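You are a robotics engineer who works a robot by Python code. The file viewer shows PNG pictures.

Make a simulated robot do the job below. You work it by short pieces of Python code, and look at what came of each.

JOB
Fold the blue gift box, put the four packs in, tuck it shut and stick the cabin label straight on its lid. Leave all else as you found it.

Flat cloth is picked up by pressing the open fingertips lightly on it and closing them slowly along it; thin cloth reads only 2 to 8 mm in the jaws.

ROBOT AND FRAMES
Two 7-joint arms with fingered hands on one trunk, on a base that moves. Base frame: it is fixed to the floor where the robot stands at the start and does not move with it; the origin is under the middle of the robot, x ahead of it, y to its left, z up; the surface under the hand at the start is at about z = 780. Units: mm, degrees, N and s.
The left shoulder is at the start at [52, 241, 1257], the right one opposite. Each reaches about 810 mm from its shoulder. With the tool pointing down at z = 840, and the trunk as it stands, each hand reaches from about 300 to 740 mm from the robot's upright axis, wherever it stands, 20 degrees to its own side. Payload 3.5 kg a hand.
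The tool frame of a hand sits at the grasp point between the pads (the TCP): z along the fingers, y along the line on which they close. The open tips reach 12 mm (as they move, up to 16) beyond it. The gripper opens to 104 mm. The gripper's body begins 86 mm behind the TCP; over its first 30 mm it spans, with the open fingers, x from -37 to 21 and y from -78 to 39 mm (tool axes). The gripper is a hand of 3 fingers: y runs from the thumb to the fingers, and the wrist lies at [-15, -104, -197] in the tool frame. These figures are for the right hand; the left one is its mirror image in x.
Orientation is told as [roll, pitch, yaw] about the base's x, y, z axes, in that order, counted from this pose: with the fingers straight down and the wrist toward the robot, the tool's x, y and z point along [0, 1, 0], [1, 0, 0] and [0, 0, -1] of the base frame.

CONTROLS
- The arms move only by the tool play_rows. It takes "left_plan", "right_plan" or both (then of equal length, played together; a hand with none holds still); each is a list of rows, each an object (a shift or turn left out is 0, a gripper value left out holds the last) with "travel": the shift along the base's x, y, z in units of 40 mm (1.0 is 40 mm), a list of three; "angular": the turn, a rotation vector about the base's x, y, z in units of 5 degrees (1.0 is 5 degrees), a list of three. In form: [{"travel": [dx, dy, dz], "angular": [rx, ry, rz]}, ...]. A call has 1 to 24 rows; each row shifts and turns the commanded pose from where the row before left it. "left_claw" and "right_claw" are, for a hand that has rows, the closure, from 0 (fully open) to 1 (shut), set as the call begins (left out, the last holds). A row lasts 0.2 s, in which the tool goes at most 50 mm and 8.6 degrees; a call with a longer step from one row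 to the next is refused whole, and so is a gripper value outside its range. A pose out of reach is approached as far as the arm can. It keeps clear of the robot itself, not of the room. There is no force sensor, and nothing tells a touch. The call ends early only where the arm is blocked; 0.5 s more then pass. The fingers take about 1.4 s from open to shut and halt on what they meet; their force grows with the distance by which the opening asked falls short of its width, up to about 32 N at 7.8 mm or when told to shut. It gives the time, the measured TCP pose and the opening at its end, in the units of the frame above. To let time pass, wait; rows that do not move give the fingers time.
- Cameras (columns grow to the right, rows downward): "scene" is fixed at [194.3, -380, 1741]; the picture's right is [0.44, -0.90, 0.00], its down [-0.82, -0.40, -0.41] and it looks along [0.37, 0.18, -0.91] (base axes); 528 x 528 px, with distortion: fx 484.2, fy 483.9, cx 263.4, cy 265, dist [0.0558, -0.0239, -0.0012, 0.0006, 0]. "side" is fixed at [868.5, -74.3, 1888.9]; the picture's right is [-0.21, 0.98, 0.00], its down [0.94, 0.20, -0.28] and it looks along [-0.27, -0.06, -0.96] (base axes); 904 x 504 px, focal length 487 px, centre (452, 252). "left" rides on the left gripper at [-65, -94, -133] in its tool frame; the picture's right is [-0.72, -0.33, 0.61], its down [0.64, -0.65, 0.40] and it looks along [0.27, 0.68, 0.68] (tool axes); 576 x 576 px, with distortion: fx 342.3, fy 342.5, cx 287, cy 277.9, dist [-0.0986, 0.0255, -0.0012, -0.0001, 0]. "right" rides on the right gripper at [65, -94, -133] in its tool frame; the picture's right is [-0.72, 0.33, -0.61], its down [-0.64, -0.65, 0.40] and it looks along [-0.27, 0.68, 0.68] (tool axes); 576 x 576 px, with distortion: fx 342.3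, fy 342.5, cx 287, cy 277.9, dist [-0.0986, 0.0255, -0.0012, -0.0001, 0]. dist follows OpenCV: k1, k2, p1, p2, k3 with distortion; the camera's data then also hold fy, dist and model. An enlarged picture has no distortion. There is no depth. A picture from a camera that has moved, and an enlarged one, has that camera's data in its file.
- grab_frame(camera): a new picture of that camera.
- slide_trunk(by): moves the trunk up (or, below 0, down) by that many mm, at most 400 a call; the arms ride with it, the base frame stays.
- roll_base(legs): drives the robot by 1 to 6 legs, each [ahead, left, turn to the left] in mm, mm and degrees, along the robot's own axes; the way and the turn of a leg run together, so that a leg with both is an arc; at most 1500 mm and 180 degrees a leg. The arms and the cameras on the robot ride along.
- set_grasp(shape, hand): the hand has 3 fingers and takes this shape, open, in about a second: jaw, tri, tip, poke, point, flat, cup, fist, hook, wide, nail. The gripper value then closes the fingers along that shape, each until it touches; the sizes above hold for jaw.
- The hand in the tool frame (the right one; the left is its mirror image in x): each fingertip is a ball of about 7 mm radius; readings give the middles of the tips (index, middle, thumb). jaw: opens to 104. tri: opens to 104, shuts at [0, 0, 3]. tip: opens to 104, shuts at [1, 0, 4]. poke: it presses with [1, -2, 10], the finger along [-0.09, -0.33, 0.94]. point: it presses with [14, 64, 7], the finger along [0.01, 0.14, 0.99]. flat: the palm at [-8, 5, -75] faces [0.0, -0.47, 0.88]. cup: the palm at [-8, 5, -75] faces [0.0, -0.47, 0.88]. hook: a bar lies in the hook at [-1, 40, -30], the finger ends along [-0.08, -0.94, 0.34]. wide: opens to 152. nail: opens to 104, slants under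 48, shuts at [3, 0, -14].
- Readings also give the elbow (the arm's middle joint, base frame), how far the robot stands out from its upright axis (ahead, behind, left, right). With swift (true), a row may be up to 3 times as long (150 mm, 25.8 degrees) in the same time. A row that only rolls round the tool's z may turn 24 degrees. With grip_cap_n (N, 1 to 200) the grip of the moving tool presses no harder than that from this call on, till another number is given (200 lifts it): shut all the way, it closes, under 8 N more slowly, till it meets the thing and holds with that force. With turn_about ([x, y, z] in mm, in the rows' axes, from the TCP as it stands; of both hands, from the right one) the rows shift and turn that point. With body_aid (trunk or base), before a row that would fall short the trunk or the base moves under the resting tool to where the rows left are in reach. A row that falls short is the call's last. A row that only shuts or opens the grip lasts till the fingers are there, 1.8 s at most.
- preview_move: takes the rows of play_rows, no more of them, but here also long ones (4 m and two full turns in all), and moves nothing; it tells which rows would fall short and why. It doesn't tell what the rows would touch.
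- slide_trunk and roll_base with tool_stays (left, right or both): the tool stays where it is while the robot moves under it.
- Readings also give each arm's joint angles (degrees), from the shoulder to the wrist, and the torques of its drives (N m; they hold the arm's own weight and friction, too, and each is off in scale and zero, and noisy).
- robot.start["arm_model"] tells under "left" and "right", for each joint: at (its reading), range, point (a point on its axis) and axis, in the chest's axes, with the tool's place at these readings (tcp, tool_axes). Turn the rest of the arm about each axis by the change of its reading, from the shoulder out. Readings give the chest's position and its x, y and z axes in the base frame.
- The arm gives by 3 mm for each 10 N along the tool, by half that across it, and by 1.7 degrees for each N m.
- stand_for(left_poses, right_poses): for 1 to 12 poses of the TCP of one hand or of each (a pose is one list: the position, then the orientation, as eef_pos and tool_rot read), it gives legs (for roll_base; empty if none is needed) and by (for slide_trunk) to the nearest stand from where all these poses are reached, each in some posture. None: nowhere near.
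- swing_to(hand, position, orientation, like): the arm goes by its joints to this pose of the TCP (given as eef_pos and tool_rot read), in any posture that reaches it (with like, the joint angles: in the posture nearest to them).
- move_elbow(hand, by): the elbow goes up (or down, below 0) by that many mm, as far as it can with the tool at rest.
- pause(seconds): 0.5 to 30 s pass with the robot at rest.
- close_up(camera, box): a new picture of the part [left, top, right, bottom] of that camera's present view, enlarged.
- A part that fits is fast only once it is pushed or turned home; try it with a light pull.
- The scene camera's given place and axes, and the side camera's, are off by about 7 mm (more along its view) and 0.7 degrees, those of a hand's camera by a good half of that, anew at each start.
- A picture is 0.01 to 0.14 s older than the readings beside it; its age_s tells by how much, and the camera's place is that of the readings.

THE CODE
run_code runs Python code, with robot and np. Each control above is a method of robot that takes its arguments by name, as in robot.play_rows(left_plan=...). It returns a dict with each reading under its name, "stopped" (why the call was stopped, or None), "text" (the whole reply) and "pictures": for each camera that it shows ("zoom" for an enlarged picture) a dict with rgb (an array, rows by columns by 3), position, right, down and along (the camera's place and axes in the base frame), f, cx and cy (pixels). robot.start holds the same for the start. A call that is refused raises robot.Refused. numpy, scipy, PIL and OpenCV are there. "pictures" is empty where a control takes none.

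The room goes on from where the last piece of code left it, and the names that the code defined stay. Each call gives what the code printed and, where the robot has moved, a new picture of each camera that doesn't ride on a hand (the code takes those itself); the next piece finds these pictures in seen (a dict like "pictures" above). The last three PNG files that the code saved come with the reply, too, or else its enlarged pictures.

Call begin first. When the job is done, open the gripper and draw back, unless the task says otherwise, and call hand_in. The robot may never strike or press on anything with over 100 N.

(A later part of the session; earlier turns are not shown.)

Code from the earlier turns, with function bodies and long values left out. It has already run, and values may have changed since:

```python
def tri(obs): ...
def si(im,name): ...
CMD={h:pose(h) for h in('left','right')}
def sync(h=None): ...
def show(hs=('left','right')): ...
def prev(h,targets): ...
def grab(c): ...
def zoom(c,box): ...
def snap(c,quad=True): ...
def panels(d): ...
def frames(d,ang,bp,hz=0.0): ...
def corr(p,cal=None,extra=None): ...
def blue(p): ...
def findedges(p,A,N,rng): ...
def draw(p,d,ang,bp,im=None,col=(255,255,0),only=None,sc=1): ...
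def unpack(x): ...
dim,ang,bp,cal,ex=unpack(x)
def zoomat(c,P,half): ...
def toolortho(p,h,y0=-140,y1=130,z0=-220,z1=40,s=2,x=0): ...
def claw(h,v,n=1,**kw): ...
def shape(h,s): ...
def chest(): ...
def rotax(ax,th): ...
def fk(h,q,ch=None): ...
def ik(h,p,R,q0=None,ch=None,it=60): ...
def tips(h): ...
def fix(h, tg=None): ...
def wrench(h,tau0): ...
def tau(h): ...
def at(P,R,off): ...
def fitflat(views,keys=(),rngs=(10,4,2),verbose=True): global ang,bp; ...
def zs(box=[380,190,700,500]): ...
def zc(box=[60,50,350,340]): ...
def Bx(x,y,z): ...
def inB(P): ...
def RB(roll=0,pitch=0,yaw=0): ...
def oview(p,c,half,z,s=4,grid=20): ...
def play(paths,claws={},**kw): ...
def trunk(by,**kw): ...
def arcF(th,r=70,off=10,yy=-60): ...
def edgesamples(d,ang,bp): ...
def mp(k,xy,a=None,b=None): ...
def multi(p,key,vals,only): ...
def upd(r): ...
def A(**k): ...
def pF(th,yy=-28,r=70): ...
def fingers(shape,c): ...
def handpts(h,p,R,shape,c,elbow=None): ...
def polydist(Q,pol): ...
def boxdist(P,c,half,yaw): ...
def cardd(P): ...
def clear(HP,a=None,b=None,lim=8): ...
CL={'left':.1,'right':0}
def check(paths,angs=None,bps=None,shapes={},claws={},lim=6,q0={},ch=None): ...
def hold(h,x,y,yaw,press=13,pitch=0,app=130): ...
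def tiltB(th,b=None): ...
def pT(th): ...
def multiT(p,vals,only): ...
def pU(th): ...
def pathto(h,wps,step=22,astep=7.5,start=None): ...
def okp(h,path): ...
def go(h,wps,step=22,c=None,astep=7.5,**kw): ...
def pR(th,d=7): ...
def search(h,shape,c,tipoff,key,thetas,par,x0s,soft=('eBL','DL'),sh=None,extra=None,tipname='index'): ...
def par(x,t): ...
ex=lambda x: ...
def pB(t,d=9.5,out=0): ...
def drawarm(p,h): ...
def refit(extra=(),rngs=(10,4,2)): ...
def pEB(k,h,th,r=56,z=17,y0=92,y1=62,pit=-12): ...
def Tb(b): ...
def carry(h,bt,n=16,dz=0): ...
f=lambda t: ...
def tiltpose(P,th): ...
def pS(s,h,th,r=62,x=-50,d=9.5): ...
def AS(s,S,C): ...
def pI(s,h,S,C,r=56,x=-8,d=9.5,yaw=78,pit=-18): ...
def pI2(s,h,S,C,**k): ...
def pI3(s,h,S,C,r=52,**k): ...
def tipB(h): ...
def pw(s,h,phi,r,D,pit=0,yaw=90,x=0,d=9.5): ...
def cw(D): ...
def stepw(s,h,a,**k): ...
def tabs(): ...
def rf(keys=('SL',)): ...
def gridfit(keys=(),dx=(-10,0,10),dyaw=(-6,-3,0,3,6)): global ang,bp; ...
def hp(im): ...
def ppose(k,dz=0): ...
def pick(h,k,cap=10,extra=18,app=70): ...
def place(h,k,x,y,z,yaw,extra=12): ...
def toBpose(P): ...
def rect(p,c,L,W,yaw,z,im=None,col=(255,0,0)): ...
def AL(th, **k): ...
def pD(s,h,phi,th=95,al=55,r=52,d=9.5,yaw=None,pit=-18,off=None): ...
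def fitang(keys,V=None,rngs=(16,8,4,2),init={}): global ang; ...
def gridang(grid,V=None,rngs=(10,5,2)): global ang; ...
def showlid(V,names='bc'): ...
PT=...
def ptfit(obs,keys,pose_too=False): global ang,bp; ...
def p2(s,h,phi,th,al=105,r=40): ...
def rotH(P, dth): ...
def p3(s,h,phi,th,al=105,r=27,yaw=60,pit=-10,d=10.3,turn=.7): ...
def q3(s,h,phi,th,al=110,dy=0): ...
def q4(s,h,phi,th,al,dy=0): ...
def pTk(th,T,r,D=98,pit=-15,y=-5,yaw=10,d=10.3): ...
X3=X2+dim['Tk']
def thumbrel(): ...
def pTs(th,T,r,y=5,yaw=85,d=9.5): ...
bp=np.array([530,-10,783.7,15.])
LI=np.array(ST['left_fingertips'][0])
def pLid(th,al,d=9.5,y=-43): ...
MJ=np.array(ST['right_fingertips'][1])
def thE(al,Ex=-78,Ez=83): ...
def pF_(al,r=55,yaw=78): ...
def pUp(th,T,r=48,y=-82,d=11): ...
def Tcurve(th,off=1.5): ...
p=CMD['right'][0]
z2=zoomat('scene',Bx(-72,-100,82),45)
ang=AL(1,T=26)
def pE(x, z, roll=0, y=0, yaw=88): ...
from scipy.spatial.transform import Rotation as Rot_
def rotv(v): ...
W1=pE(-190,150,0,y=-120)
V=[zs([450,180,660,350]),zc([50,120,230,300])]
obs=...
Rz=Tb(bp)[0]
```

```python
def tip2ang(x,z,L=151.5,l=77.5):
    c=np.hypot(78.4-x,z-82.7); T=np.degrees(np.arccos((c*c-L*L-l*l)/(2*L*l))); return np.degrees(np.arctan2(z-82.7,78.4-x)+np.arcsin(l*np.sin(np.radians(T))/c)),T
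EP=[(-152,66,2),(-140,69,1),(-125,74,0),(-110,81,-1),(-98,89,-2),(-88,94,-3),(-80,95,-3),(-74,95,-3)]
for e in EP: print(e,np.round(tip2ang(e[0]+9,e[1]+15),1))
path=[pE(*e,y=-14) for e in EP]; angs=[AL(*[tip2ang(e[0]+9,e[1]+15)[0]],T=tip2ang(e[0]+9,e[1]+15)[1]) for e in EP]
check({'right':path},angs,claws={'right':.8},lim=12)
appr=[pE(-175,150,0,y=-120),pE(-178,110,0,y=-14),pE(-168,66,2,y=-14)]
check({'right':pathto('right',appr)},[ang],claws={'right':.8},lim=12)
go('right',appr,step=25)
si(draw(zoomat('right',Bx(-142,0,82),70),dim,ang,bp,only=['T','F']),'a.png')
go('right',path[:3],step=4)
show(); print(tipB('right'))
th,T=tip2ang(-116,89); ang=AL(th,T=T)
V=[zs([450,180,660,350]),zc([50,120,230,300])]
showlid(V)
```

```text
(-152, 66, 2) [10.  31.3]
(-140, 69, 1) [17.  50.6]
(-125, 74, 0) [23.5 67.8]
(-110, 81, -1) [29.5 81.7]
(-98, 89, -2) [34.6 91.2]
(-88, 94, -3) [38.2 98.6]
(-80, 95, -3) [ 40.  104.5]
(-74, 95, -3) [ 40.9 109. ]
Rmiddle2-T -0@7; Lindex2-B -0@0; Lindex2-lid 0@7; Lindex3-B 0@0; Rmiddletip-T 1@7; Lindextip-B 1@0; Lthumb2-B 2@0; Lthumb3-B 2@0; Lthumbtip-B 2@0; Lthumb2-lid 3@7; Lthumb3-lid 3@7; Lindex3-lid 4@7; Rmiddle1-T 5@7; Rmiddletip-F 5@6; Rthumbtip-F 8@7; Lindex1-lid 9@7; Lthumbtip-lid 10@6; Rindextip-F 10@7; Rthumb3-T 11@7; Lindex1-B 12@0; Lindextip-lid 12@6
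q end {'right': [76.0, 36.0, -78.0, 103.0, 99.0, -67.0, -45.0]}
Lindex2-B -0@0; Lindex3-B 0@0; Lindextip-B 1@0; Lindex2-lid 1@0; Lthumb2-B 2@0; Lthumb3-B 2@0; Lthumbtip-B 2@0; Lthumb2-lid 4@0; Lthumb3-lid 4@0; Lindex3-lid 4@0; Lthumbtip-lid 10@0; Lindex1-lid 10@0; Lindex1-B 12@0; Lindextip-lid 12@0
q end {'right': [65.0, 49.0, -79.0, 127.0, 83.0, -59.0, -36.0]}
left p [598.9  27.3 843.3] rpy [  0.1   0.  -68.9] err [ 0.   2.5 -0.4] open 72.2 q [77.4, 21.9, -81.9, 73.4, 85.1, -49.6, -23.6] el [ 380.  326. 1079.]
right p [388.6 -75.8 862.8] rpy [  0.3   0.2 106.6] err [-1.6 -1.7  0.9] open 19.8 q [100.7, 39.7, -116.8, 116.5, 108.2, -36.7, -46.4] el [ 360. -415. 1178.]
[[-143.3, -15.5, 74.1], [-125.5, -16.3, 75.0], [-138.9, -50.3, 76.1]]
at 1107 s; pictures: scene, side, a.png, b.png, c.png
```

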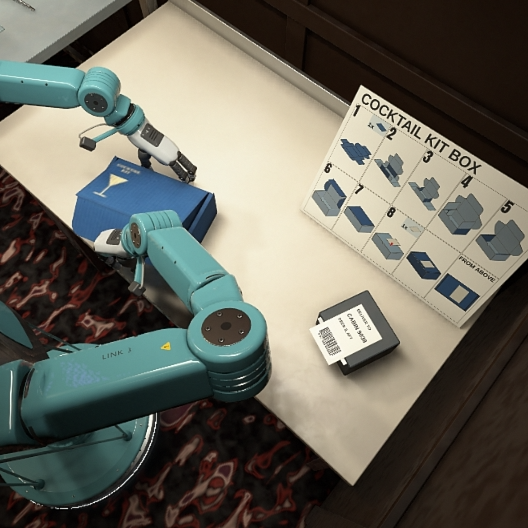

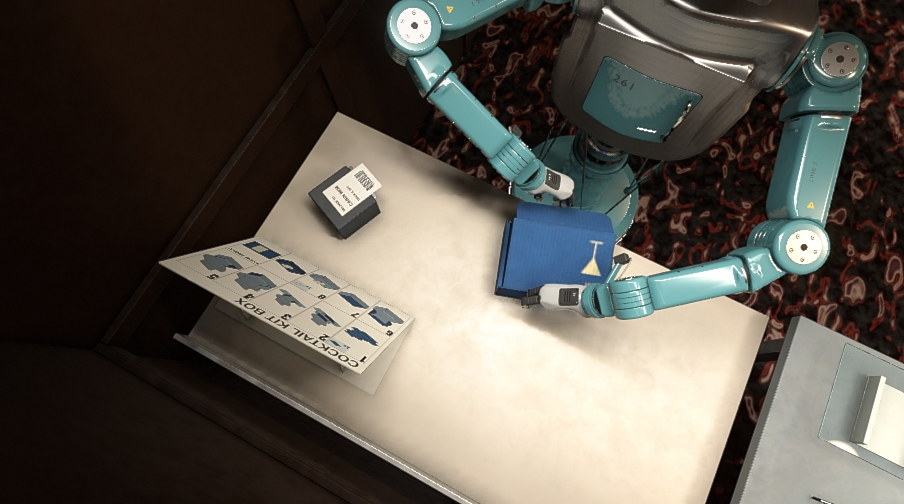

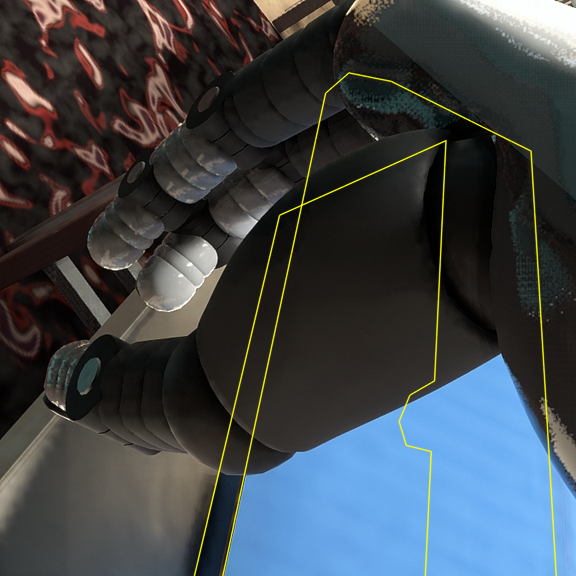

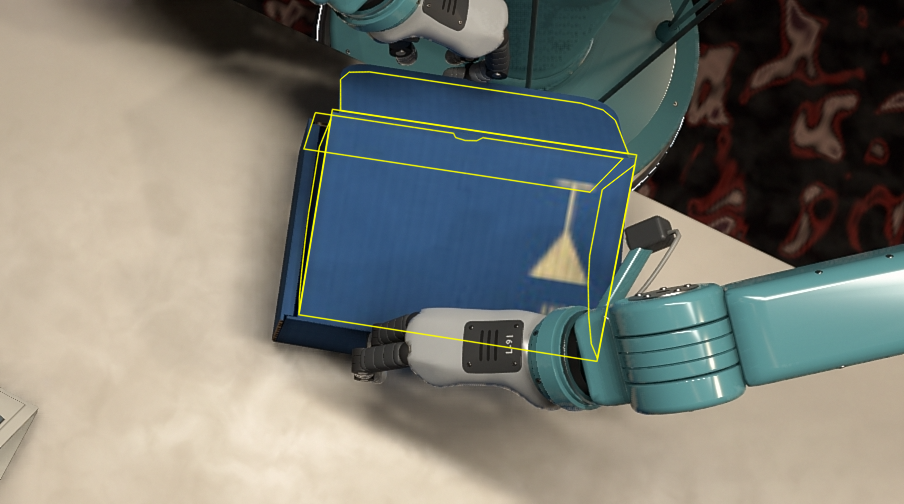

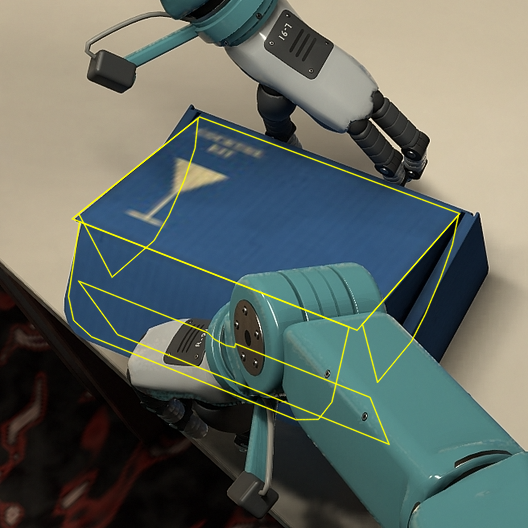

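```python
obs=[(V[0],'SRf',(308,122)),(V[0],'SRb',(283,317)),(V[0],'bBR',(273,340)),(V[1],'SLb',(193,105)),(V[1],'SRb',(475,213)),
(V[0],'KR',(331,112)),(V[0],'KL',(634,157)),(V[1],'KL',(73,216)),(V[0],'T2',(616,107)),(V[0],'T2r',(349,66)),(V[1],'T2',(66,325))]
ptfit(obs,['lid','T'],pose_too=True); Rz=Tb(bp)[0]
print(tipB('right'),tipB('left'), inB(mp('T',(X3,0,0),ang)).round(1))
go('right',[pE(*e,y=-14) for e in EP[2:5]],step=4)
print(tipB('right'),tipB('left'))
th,T=tip2ang(-89,104); ang=AL(th,T=T)
V=[zs([450,180,660,350]),zc([50,120,230,300])]
showlid(V); si(draw(grab('right'),dim,ang,bp,only=['T','F']),'a.png')
```

```text
{'lid': 70.0, 'T': 57.6} theta 21.3 bp [513.9   0.9 783.7  18. ] res [  3.5  -6.5   0.1  -0.1  -0.9  -0.1  -4.8  -0.5  -0.1  -1.    1.2   2.8
   1.4   4.5   2.5   0.9 -10.   -3.2   2.6  -0.9   1.   -3.5]
[[-148.2, -16.9, 74.1], [-130.5, -17.7, 75.0], [-143.7, -51.7, 76.1]] [[85.9, -45.4, 54.4], [102.2, -43.2, 55.6], [87.3, 43.3, 57.0]] [-122.8   -0.    92. ]
[[-113.8, -14.2, 88.5], [-97.4, -13.8, 89.2], [-109.5, -48.9, 90.2]] [[85.5, -42.9, 55.3], [101.9, -43.3, 55.3], [87.0, 41.8, 57.0]]
at 1109 s; pictures: scene, side, b.png, c.png, a.png
```

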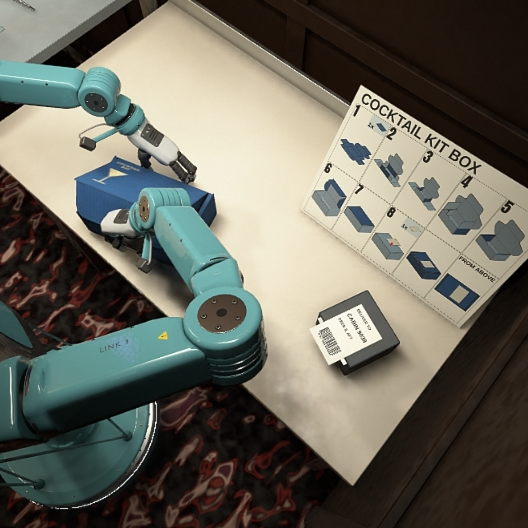

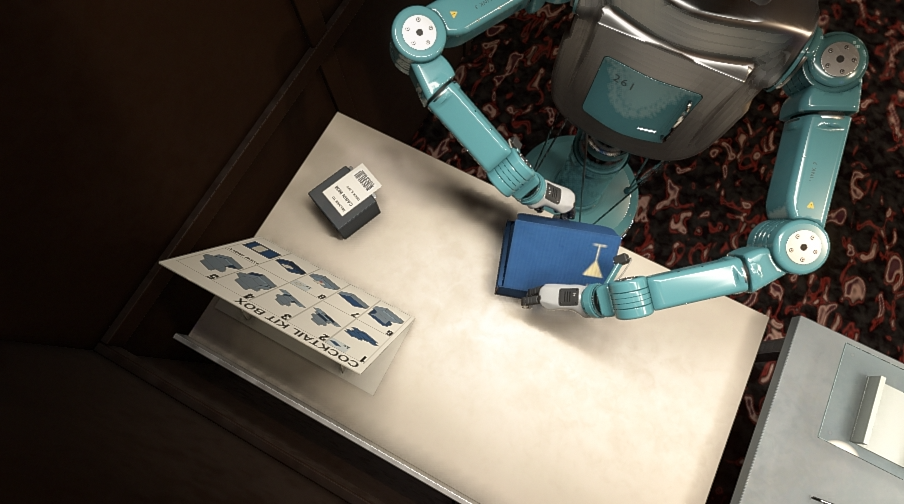

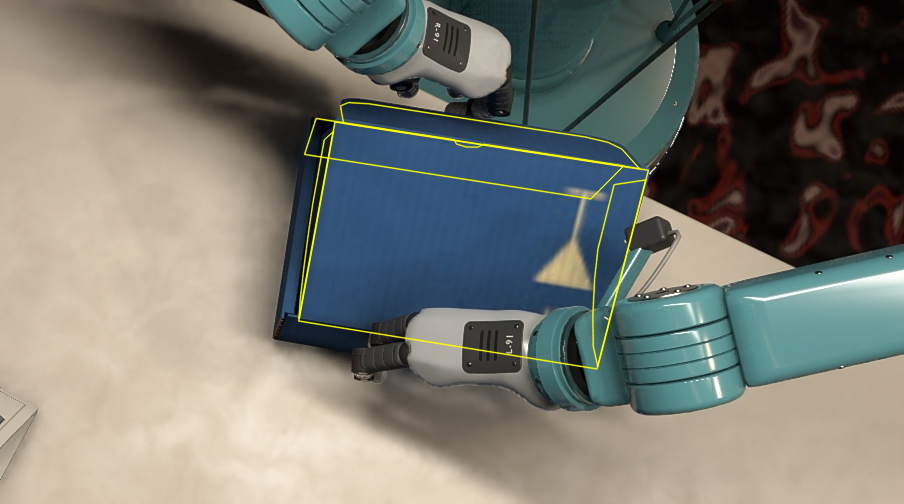

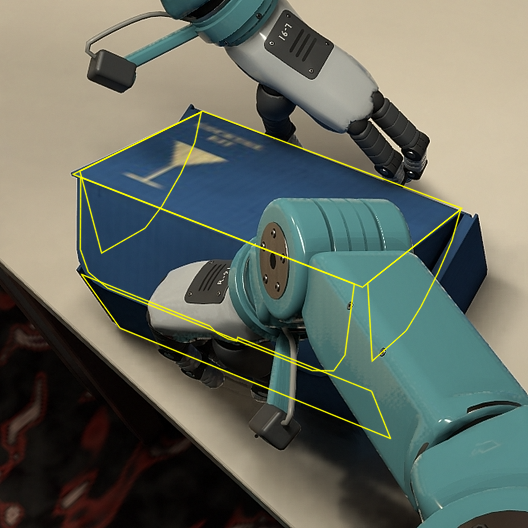

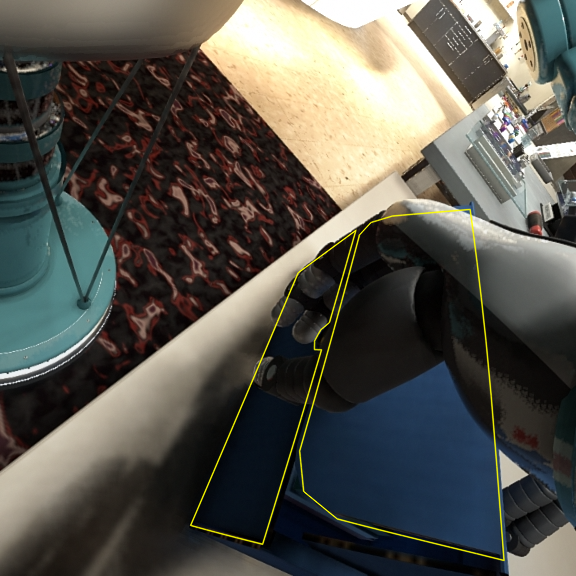

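```python
go('right',[pE(*e,y=-14) for e in EP[5:]],step=4)
print(tipB('right'),tipB('left'))
th,T=tip2ang(-66,111); ang=AL(th,T=T); print(th,T)
V=[zs([450,180,660,350]),zc([50,120,230,300])]
showlid(V); z=zoomat('right',Bx(-70,-95,105),55); si(draw(z,dim,ang,bp,only=['T','F','DR']),'a.png')
```

```text
[[-90.0, -13.9, 94.1], [-73.5, -13.6, 94.6], [-85.6, -48.7, 95.9]] [[84.7, -44.8, 55.3], [101.6, -43.3, 55.4], [86.5, 42.7, 55.5]]
41.12436507145126 108.12770158394743
at 1111 s; pictures: scene, side, b.png, c.png, a.png
```

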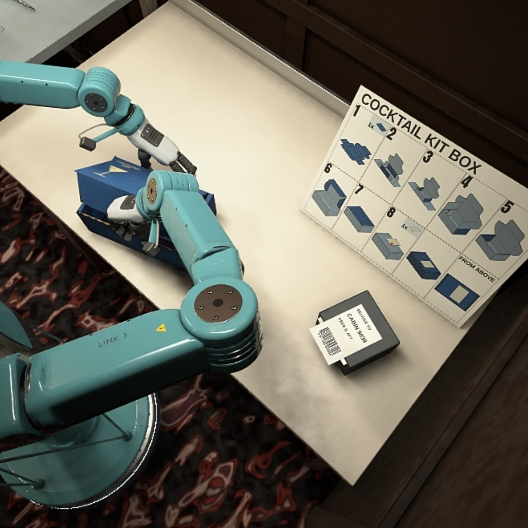

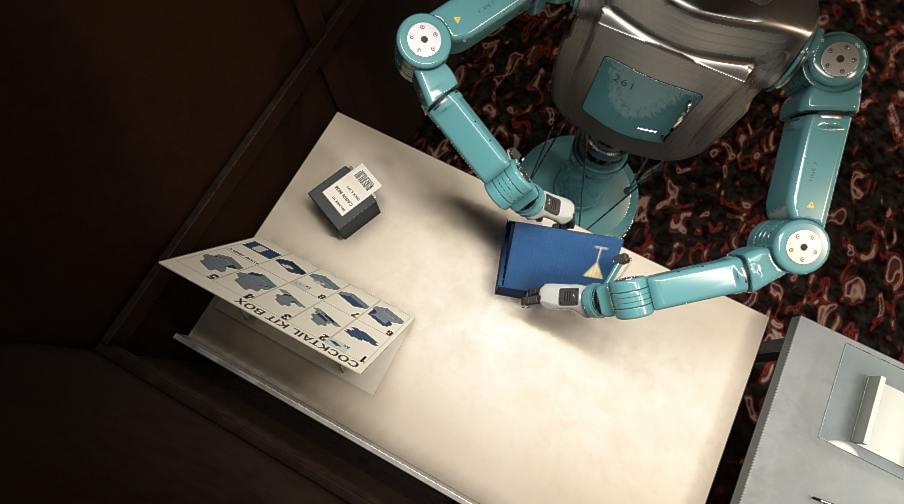

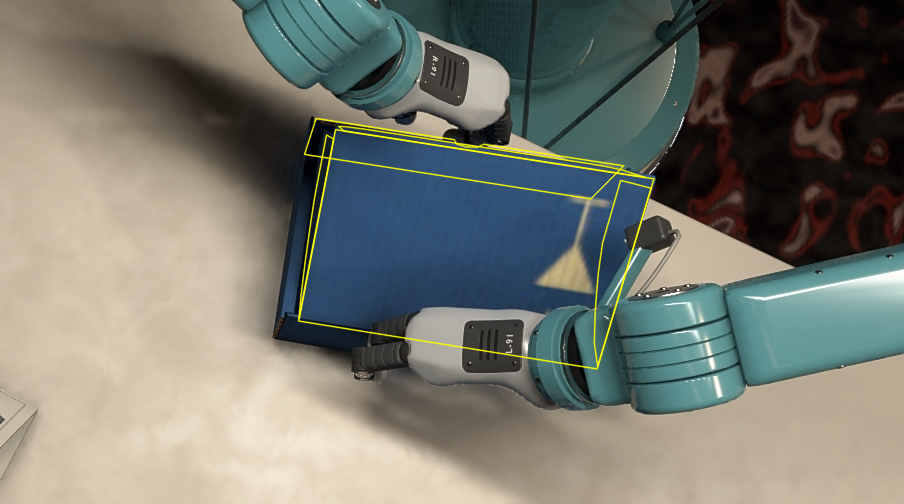

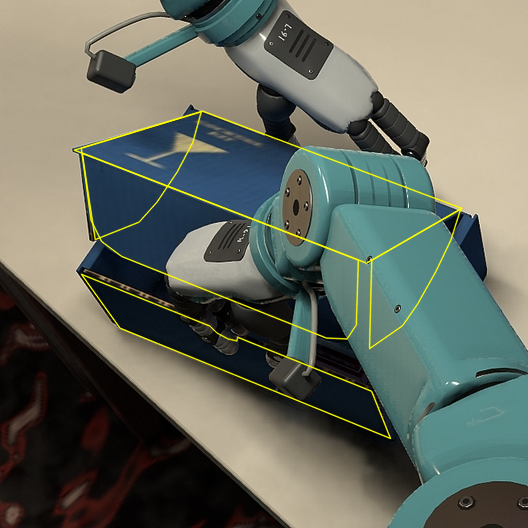

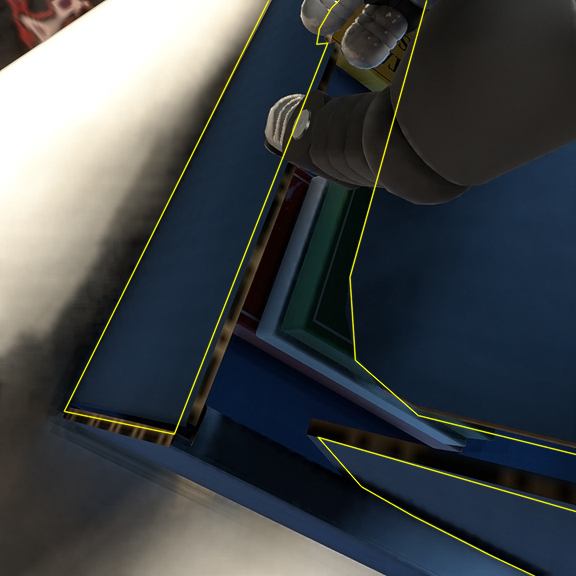

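```python
Lp=[at(Bx(86.5,-43,82),RB(0,0,-86),LI),at(Bx(85,-43,89),RB(0,0,-86),LI),pLid(41,6,d=10),pLid(41,20,d=10.5),pLid(41,48,d=10.5)]
Lq=[pLid(t,50) for t in (38,34,30,27,24)]
check({'left':Lp+Lq},[ang]*5+[AL(t,T=109) for t in (38,34,30,27,24)],claws={'left':.3},lim=14)
print([inB(p+R@LI).round(0).tolist() for p,R in Lp+Lq], inB(CMD['left'][0]+CMD['left'][1]@LI))
go('right',[pE(-72.5,95,-2,y=-14)],step=4)
go('left',Lp,step=7)
print(tipB('right'),tipB('left'))
V=[zs([450,180,660,350]),zc([50,120,230,300])]
showlid(V); z=zoomat('right',Bx(-70,-95,105),55); si(draw(z,dim,ang,bp,only=['T','F','DR']),'a.png')
```

```text
Lthumbtip-B -2@0; Lindextip-B -2@0; Lthumbtip-lid -2@0; Rmiddle2-T -2@0; Rmiddletip-T -1@5; Lindextip-lid -1@0; Rmiddle1-T 1@9; Rmiddle1-lid 3@9; Rmiddletip-F 6@0; Lmiddletip-lid 7@9; Rthumbtip-F 8@0; Rmiddle2-lid 8@9; Lindex3-lid 9@0; Lindex2-lid 9@0; Rthumb3-T 10@0; Rindextip-F 10@0; Rpalm-T 10@6; Rthumbtip-T 10@6; Rthumb2-T 11@0; Rthumb1-T 12@9; Lthumb2-lid 12@0; Lthumb3-lid 12@0; Rpalm-lid 12@6; Lindex3-B 13@0; Lindex2-B 13@0; Lmiddletip-B 13@2; Rthumb2-lid 14@9; Rthumb1-lid 14@9
q end {'left': [76.0, 26.0, -74.0, 92.0, 74.0, -59.0, -7.0]}
[[86.0, -43.0, 82.0], [85.0, -43.0, 89.0], [80.0, -43.0, 94.0], [70.0, -43.0, 104.0], [49.0, -43.0, 122.0], [45.0, -43.0, 121.0], [42.0, -43.0, 119.0], [40.0, -43.0, 116.0], [38.0, -43.0, 114.0], [37.0, -43.0, 112.0]] [ 85.02916179 -47.33895582  55.6       ]
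[[-88.0, -14.8, 94.4], [-71.5, -14.6, 94.1], [-83.6, -49.5, 96.1]] [[48.8, -41.4, 124.5], [65.7, -39.6, 124.1], [49.7, 47.0, 125.1]]
at 1115 s; pictures: scene, side, b.png, c.png, a.png
```

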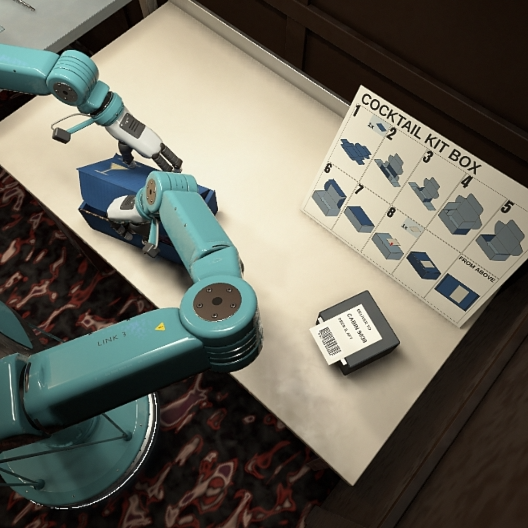

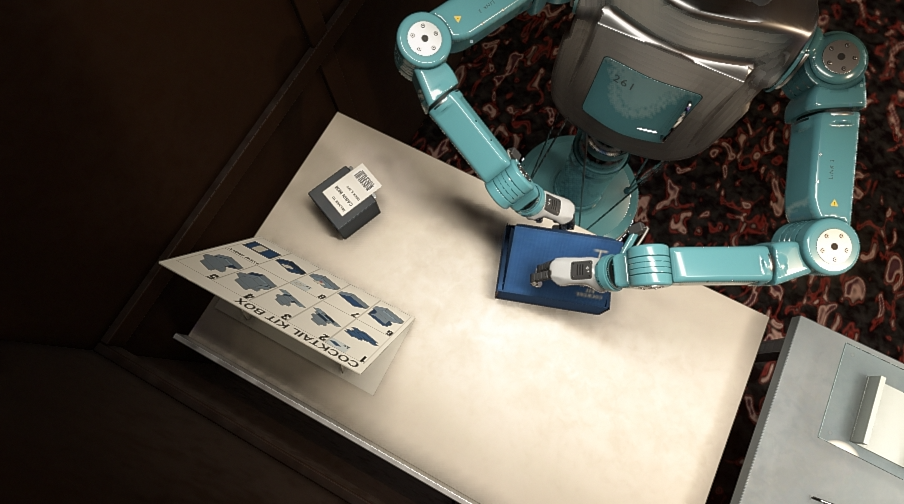

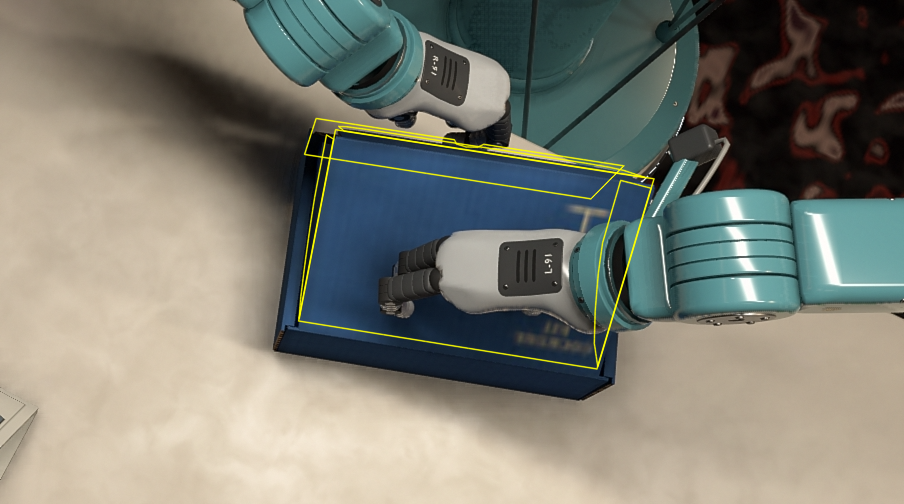

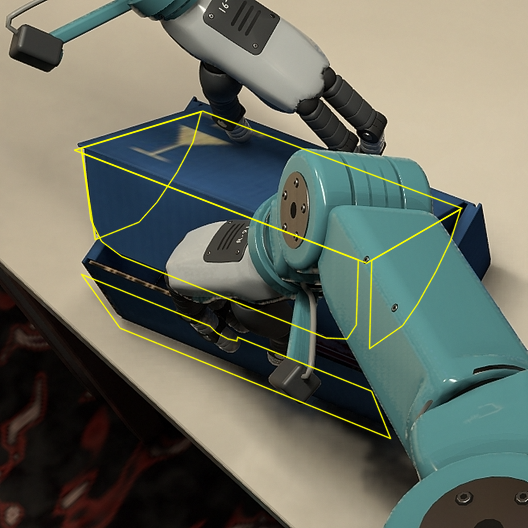

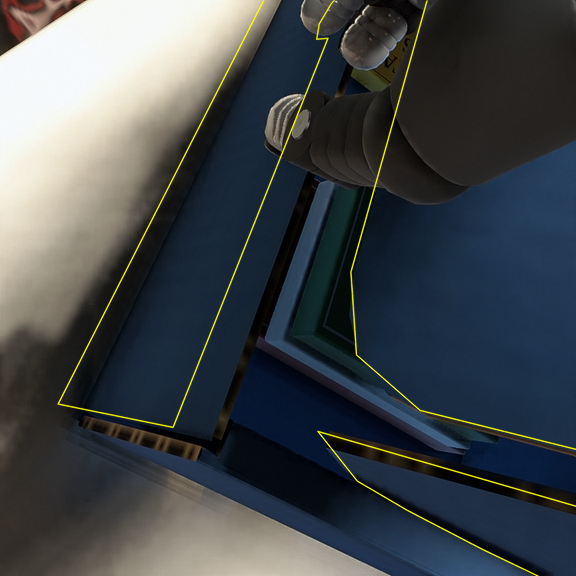

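```python
obs=[(V[0],'SRb',(283,327)),(V[0],'bBR',(274,350)),(V[0],'SLb',(613,385)),(V[0],'bBL',(581,401)),(V[1],'SLb',(196,97)),(V[1],'SRb',(478,203)),(V[1],'SLf',(82,260)),
(V[0],'KR',(337,137)),(V[1],'KL',(77,144))]
ptfit(obs,['lid'],pose_too=True); Rz=Tb(bp)[0]
print(tipB('right'),tipB('left'))
go('right',[pE(-72,95,-2,y=-14)],step=3)
print(tipB('right'),tipB('left'))
V=[zs([450,180,660,350]),zc([50,120,230,300])]
showlid(V); z=zoomat('right',Bx(-70,-95,105),55); si(draw(z,dim,ang,bp,only=['T','F','DR']),'a.png')
```

```text
{'lid': 52.4} theta 39.0 bp [521.5   5.2 783.7  17.5] res [ 0.   0.2 -2.  -0.6  0.7 -1.7 -1.4  0.9 -2.5 -2.6  0.2  0.4 -2.3 -0.5
 -0.6  0.7  1.6  0.4]
[[-96.3, -17.3, 94.4], [-79.8, -16.9, 94.1], [-91.7, -52.0, 96.1]] [[40.6, -42.7, 124.5], [57.5, -40.8, 124.1], [40.8, 45.7, 125.1]]
[[-89.3, -14.0, 94.7], [-72.2, -14.0, 95.9], [-84.8, -48.8, 96.6]] [[40.5, -42.9, 124.9], [57.4, -41.0, 124.5], [39.8, 44.3, 126.1]]
at 1117 s; pictures: scene, side, b.png, c.png, a.png
```

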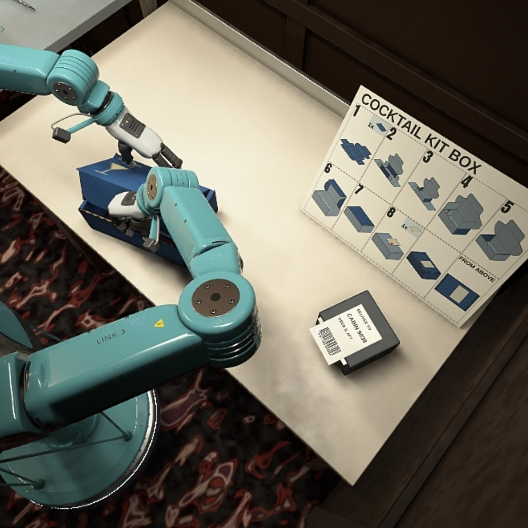

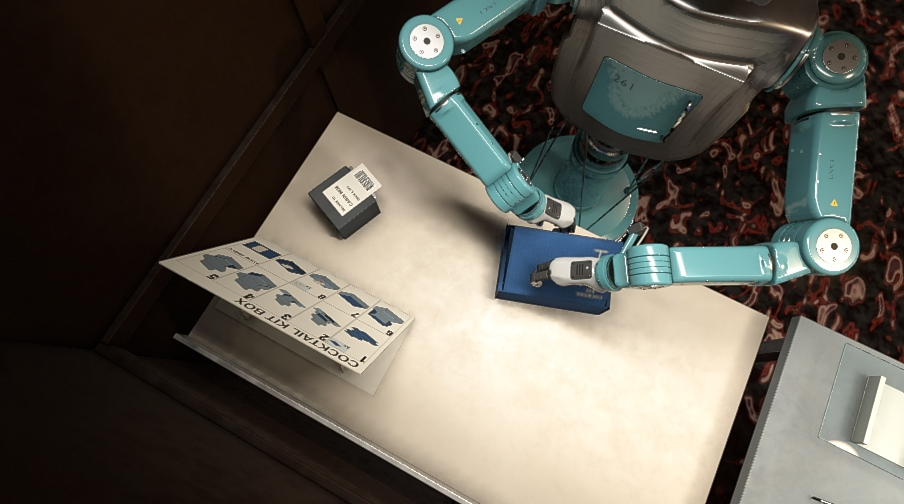

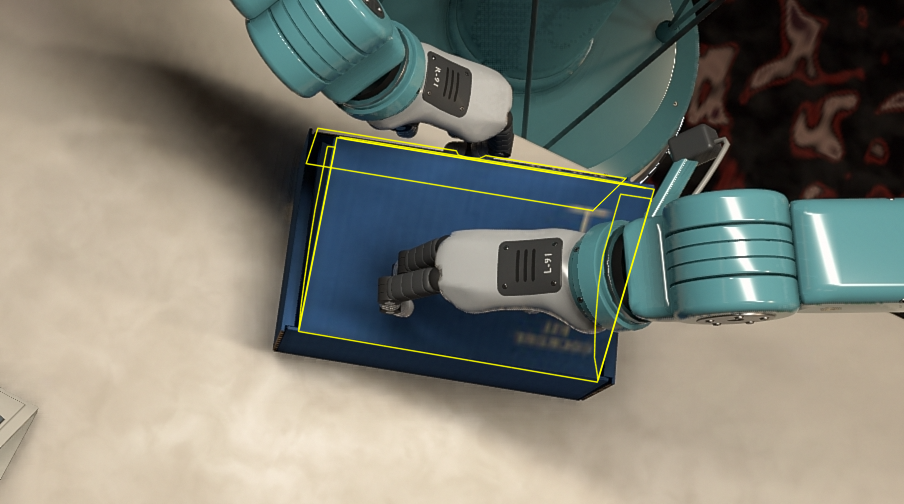

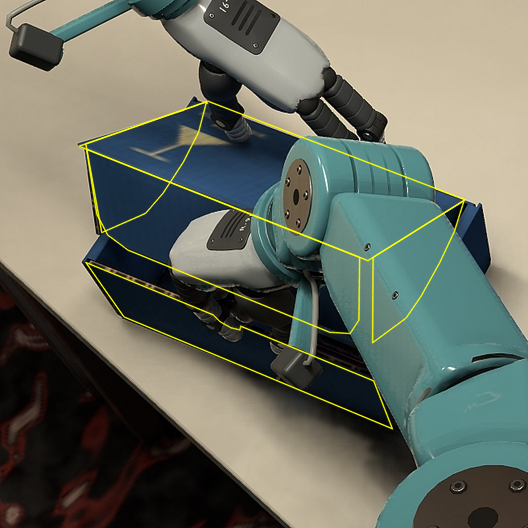

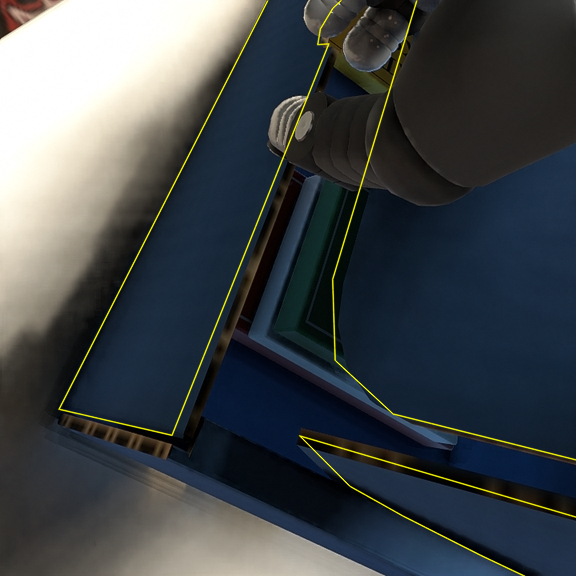

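```python
go('left',[pLid(t,56,d=8.5) for t in (37,34,31,28,25,23)],step=3)
print(tipB('right'),tipB('left'))
ang=AL(24,T=109)
V=[zs([450,180,660,350]),zc([50,120,230,300])]
showlid(V); z=zoomat('right',Bx(-70,-95,105),55); si(draw(z,dim,ang,bp,only=['T','F','DR']),'a.png')
```

```text
[[-89.4, -13.7, 94.5], [-72.9, -14.0, 93.9], [-84.9, -48.5, 96.4]] [[31.4, -42.0, 116.1], [47.4, -40.3, 117.0], [30.7, 45.1, 118.4]]
at 1118 s; pictures: scene, side, b.png, c.png, a.png
```

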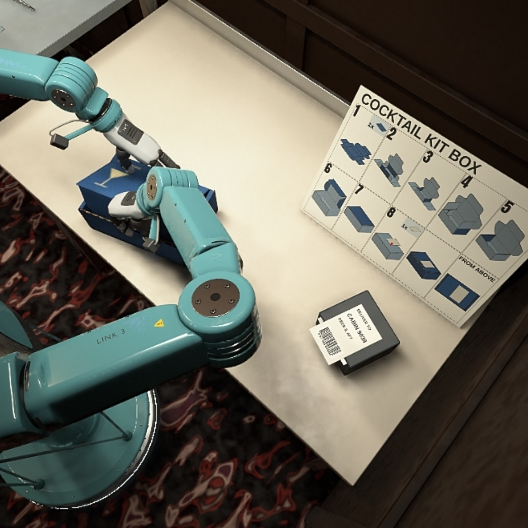

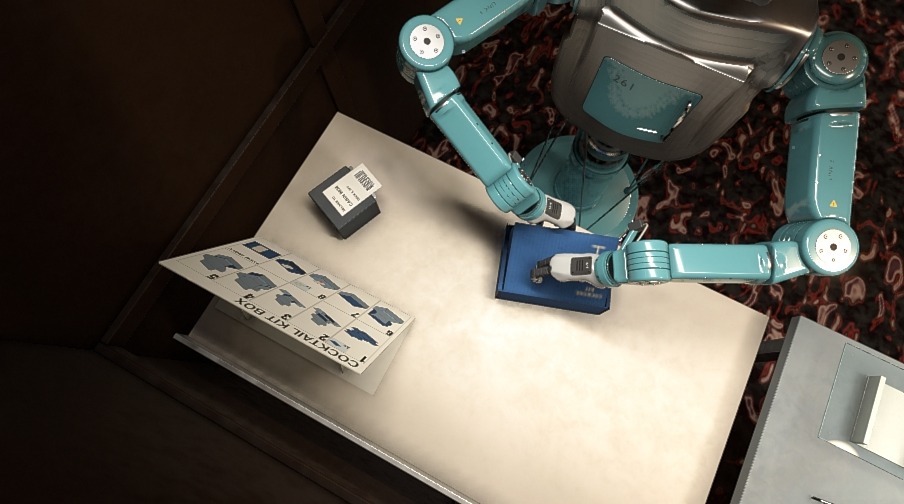

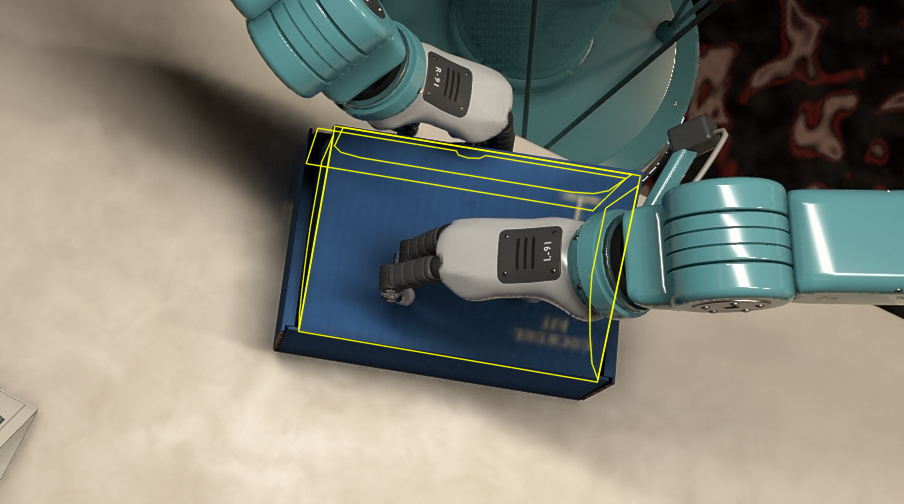

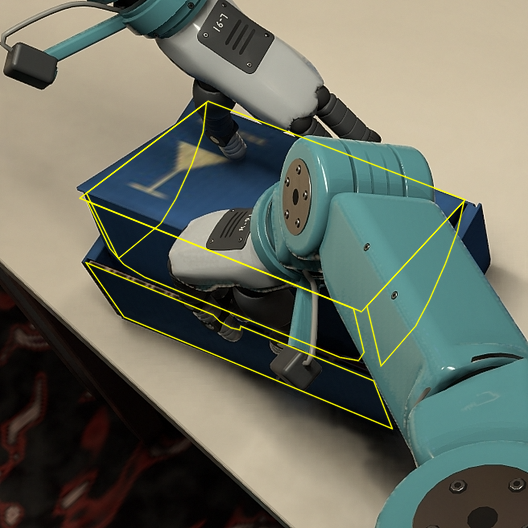

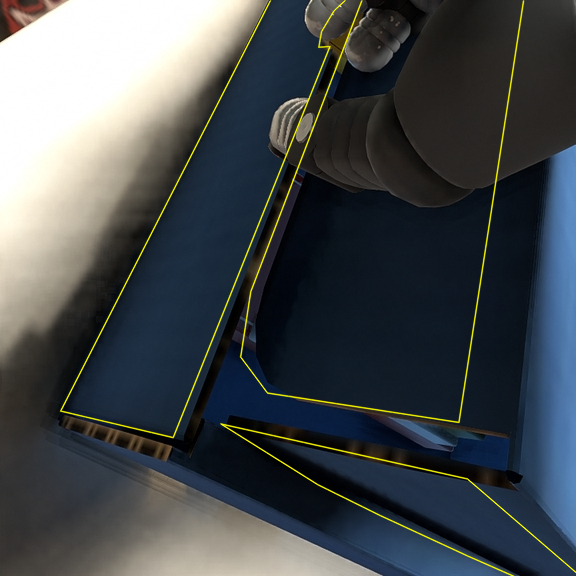

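```python
go('left',[pLid(t,56,d=8.5) for t in (21,18.5)],step=3)
print(tipB('right'),tipB('left'))
ang=AL(22,T=109)
z=zoomat('right',Bx(-70,-95,105),55); si(draw(z,dim,ang,bp,only=['T','F','DR']),'a.png')
V=[zs([450,180,660,350]),zc([50,120,230,300])]
showlid(V)
```

```text
[[-89.4, -13.5, 93.1], [-72.7, -14.1, 94.3], [-84.9, -48.3, 95.0]] [[28.9, -41.6, 112.3], [45.6, -40.1, 113.9], [28.5, 45.3, 114.9]]
at 1119 s; pictures: scene, side, a.png, b.png, c.png
```

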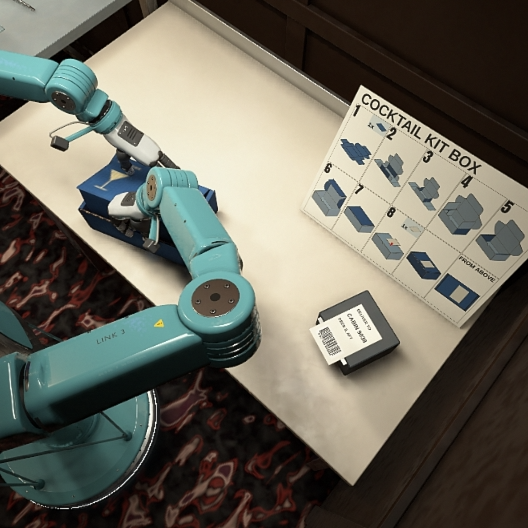

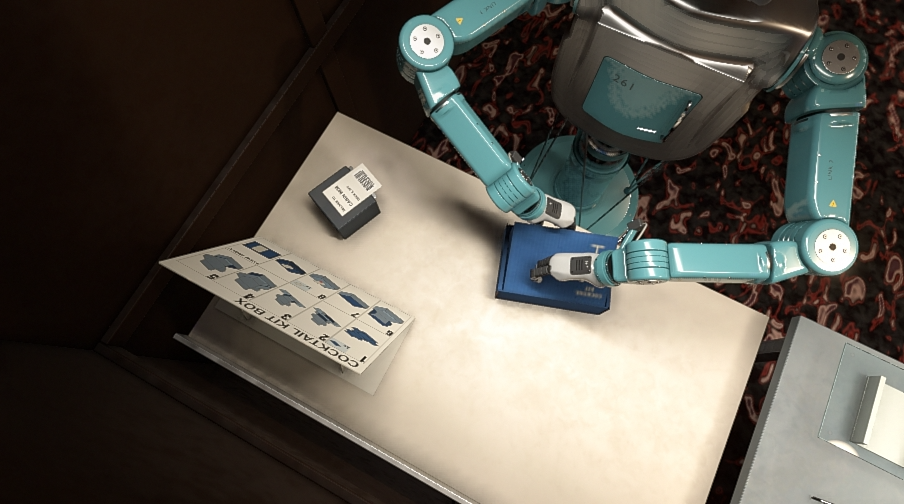

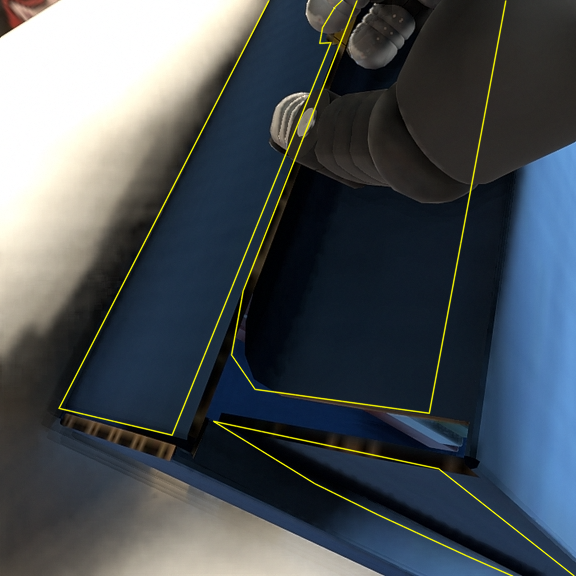

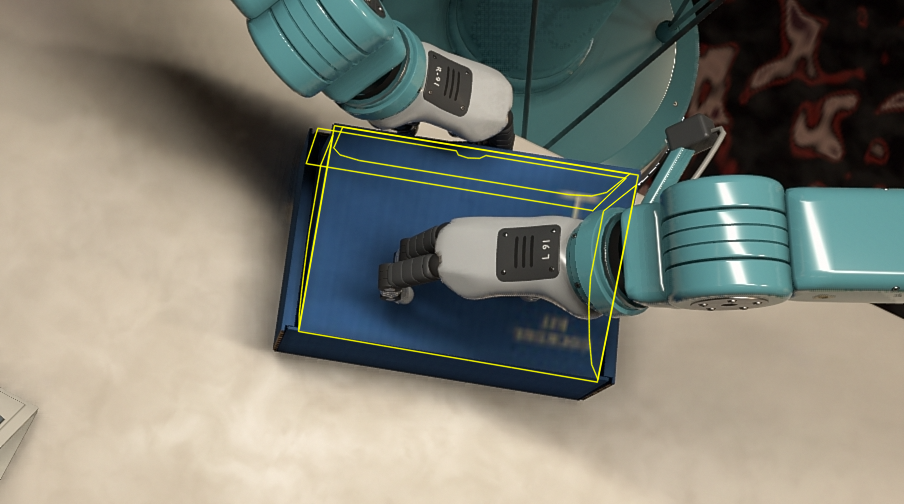

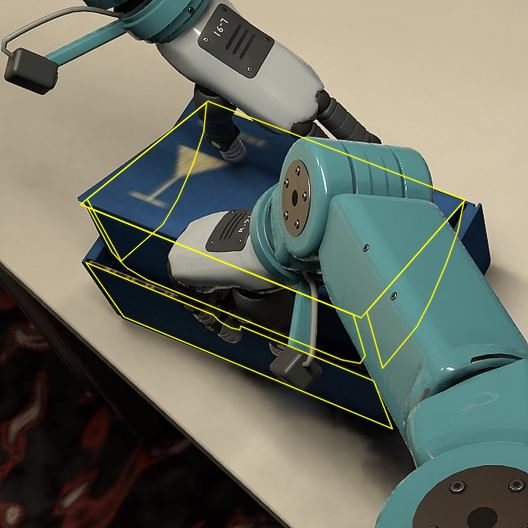

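```python
go('right',[pE(-85,95,-2,y=-14)],step=4)
go('right',[pE(-125,100,0,y=-14)],step=15)
print(tipB('right'),tipB('left'))
ang=AL(21,T=97)
z=grab('right'); si(draw(z,dim,ang,bp,only=['T','F','DR']),'a.png')
V=[zs([450,180,660,350]),zc([50,120,230,300])]
showlid(V)
```

```text
[[-140.8, -14.0, 98.7], [-124.4, -14.0, 99.3], [-136.5, -48.8, 100.4]] [[28.0, -42.7, 108.9], [43.8, -39.6, 109.1], [26.2, 46.0, 110.0]]
at 1122 s; pictures: scene, side, a.png, b.png, c.png
```

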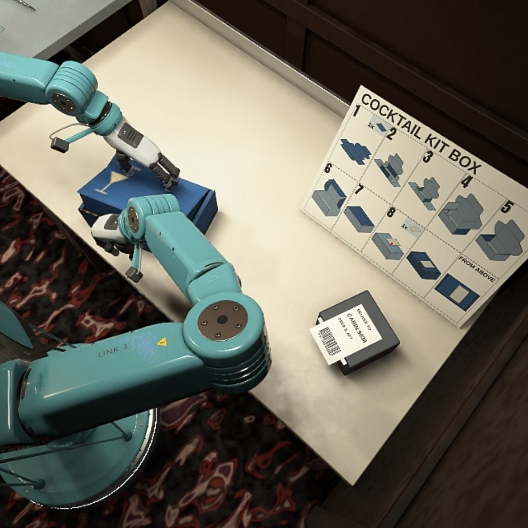

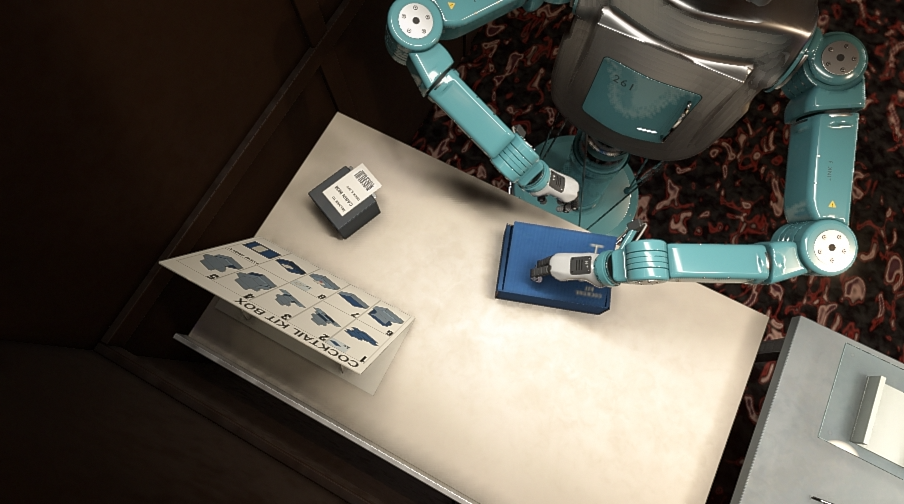

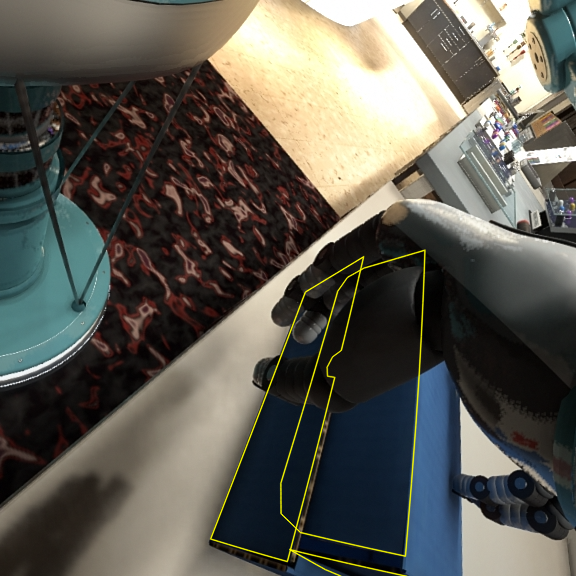

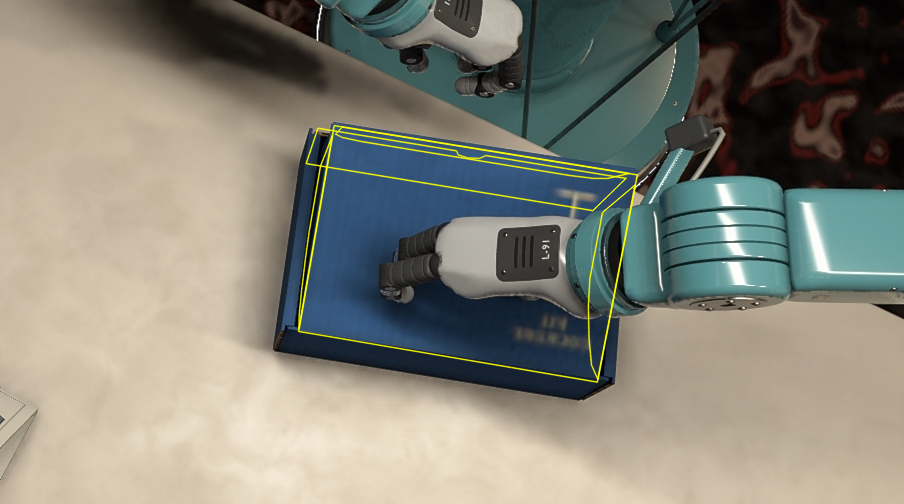

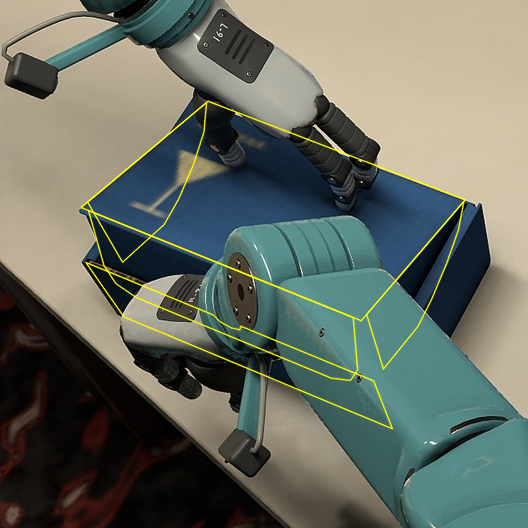

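```python
go('left',[pLid(t,56,d=8.5) for t in (15,11,8)],step=3)
print(tipB('left'))
Rp=[pE(-125,150,0,y=-20),pE(-52,140,0,y=-20)]
check({'right':pathto('right',Rp)},[AL(11,T=90)],claws={'right':.8},lim=25)
go('right',Rp,step=20)
V=[zs([450,180,660,350]),zc([50,120,230,300])]
ang=AL(10,T=90); showlid(V); si(grab('right')['rgb'],'a.png')
```

```text
[[25.6, -40.6, 100.7], [41.9, -38.5, 100.4], [24.2, 47.1, 101.1]]
Lindextip-lid -3@0; Lthumbtip-lid -2@0; Lmiddletip-lid -0@0; Lmiddle2-lid 14@0; Lindex3-lid 16@0; Lindex2-lid 16@0; Lthumb2-lid 19@0; Lthumb3-lid 19@0; Rindextip-lid 20@6; Rthumbtip-lid 20@6; Rindextip-T 22@6; Rmiddletip-lid 22@5; Rthumbtip-T 23@6; Rmiddletip-T 24@5
q end {'right': [82.0, 34.0, -78.0, 99.0, 103.0, -68.0, -46.0]}
at 1125 s; pictures: scene, side, b.png, c.png, a.png
```

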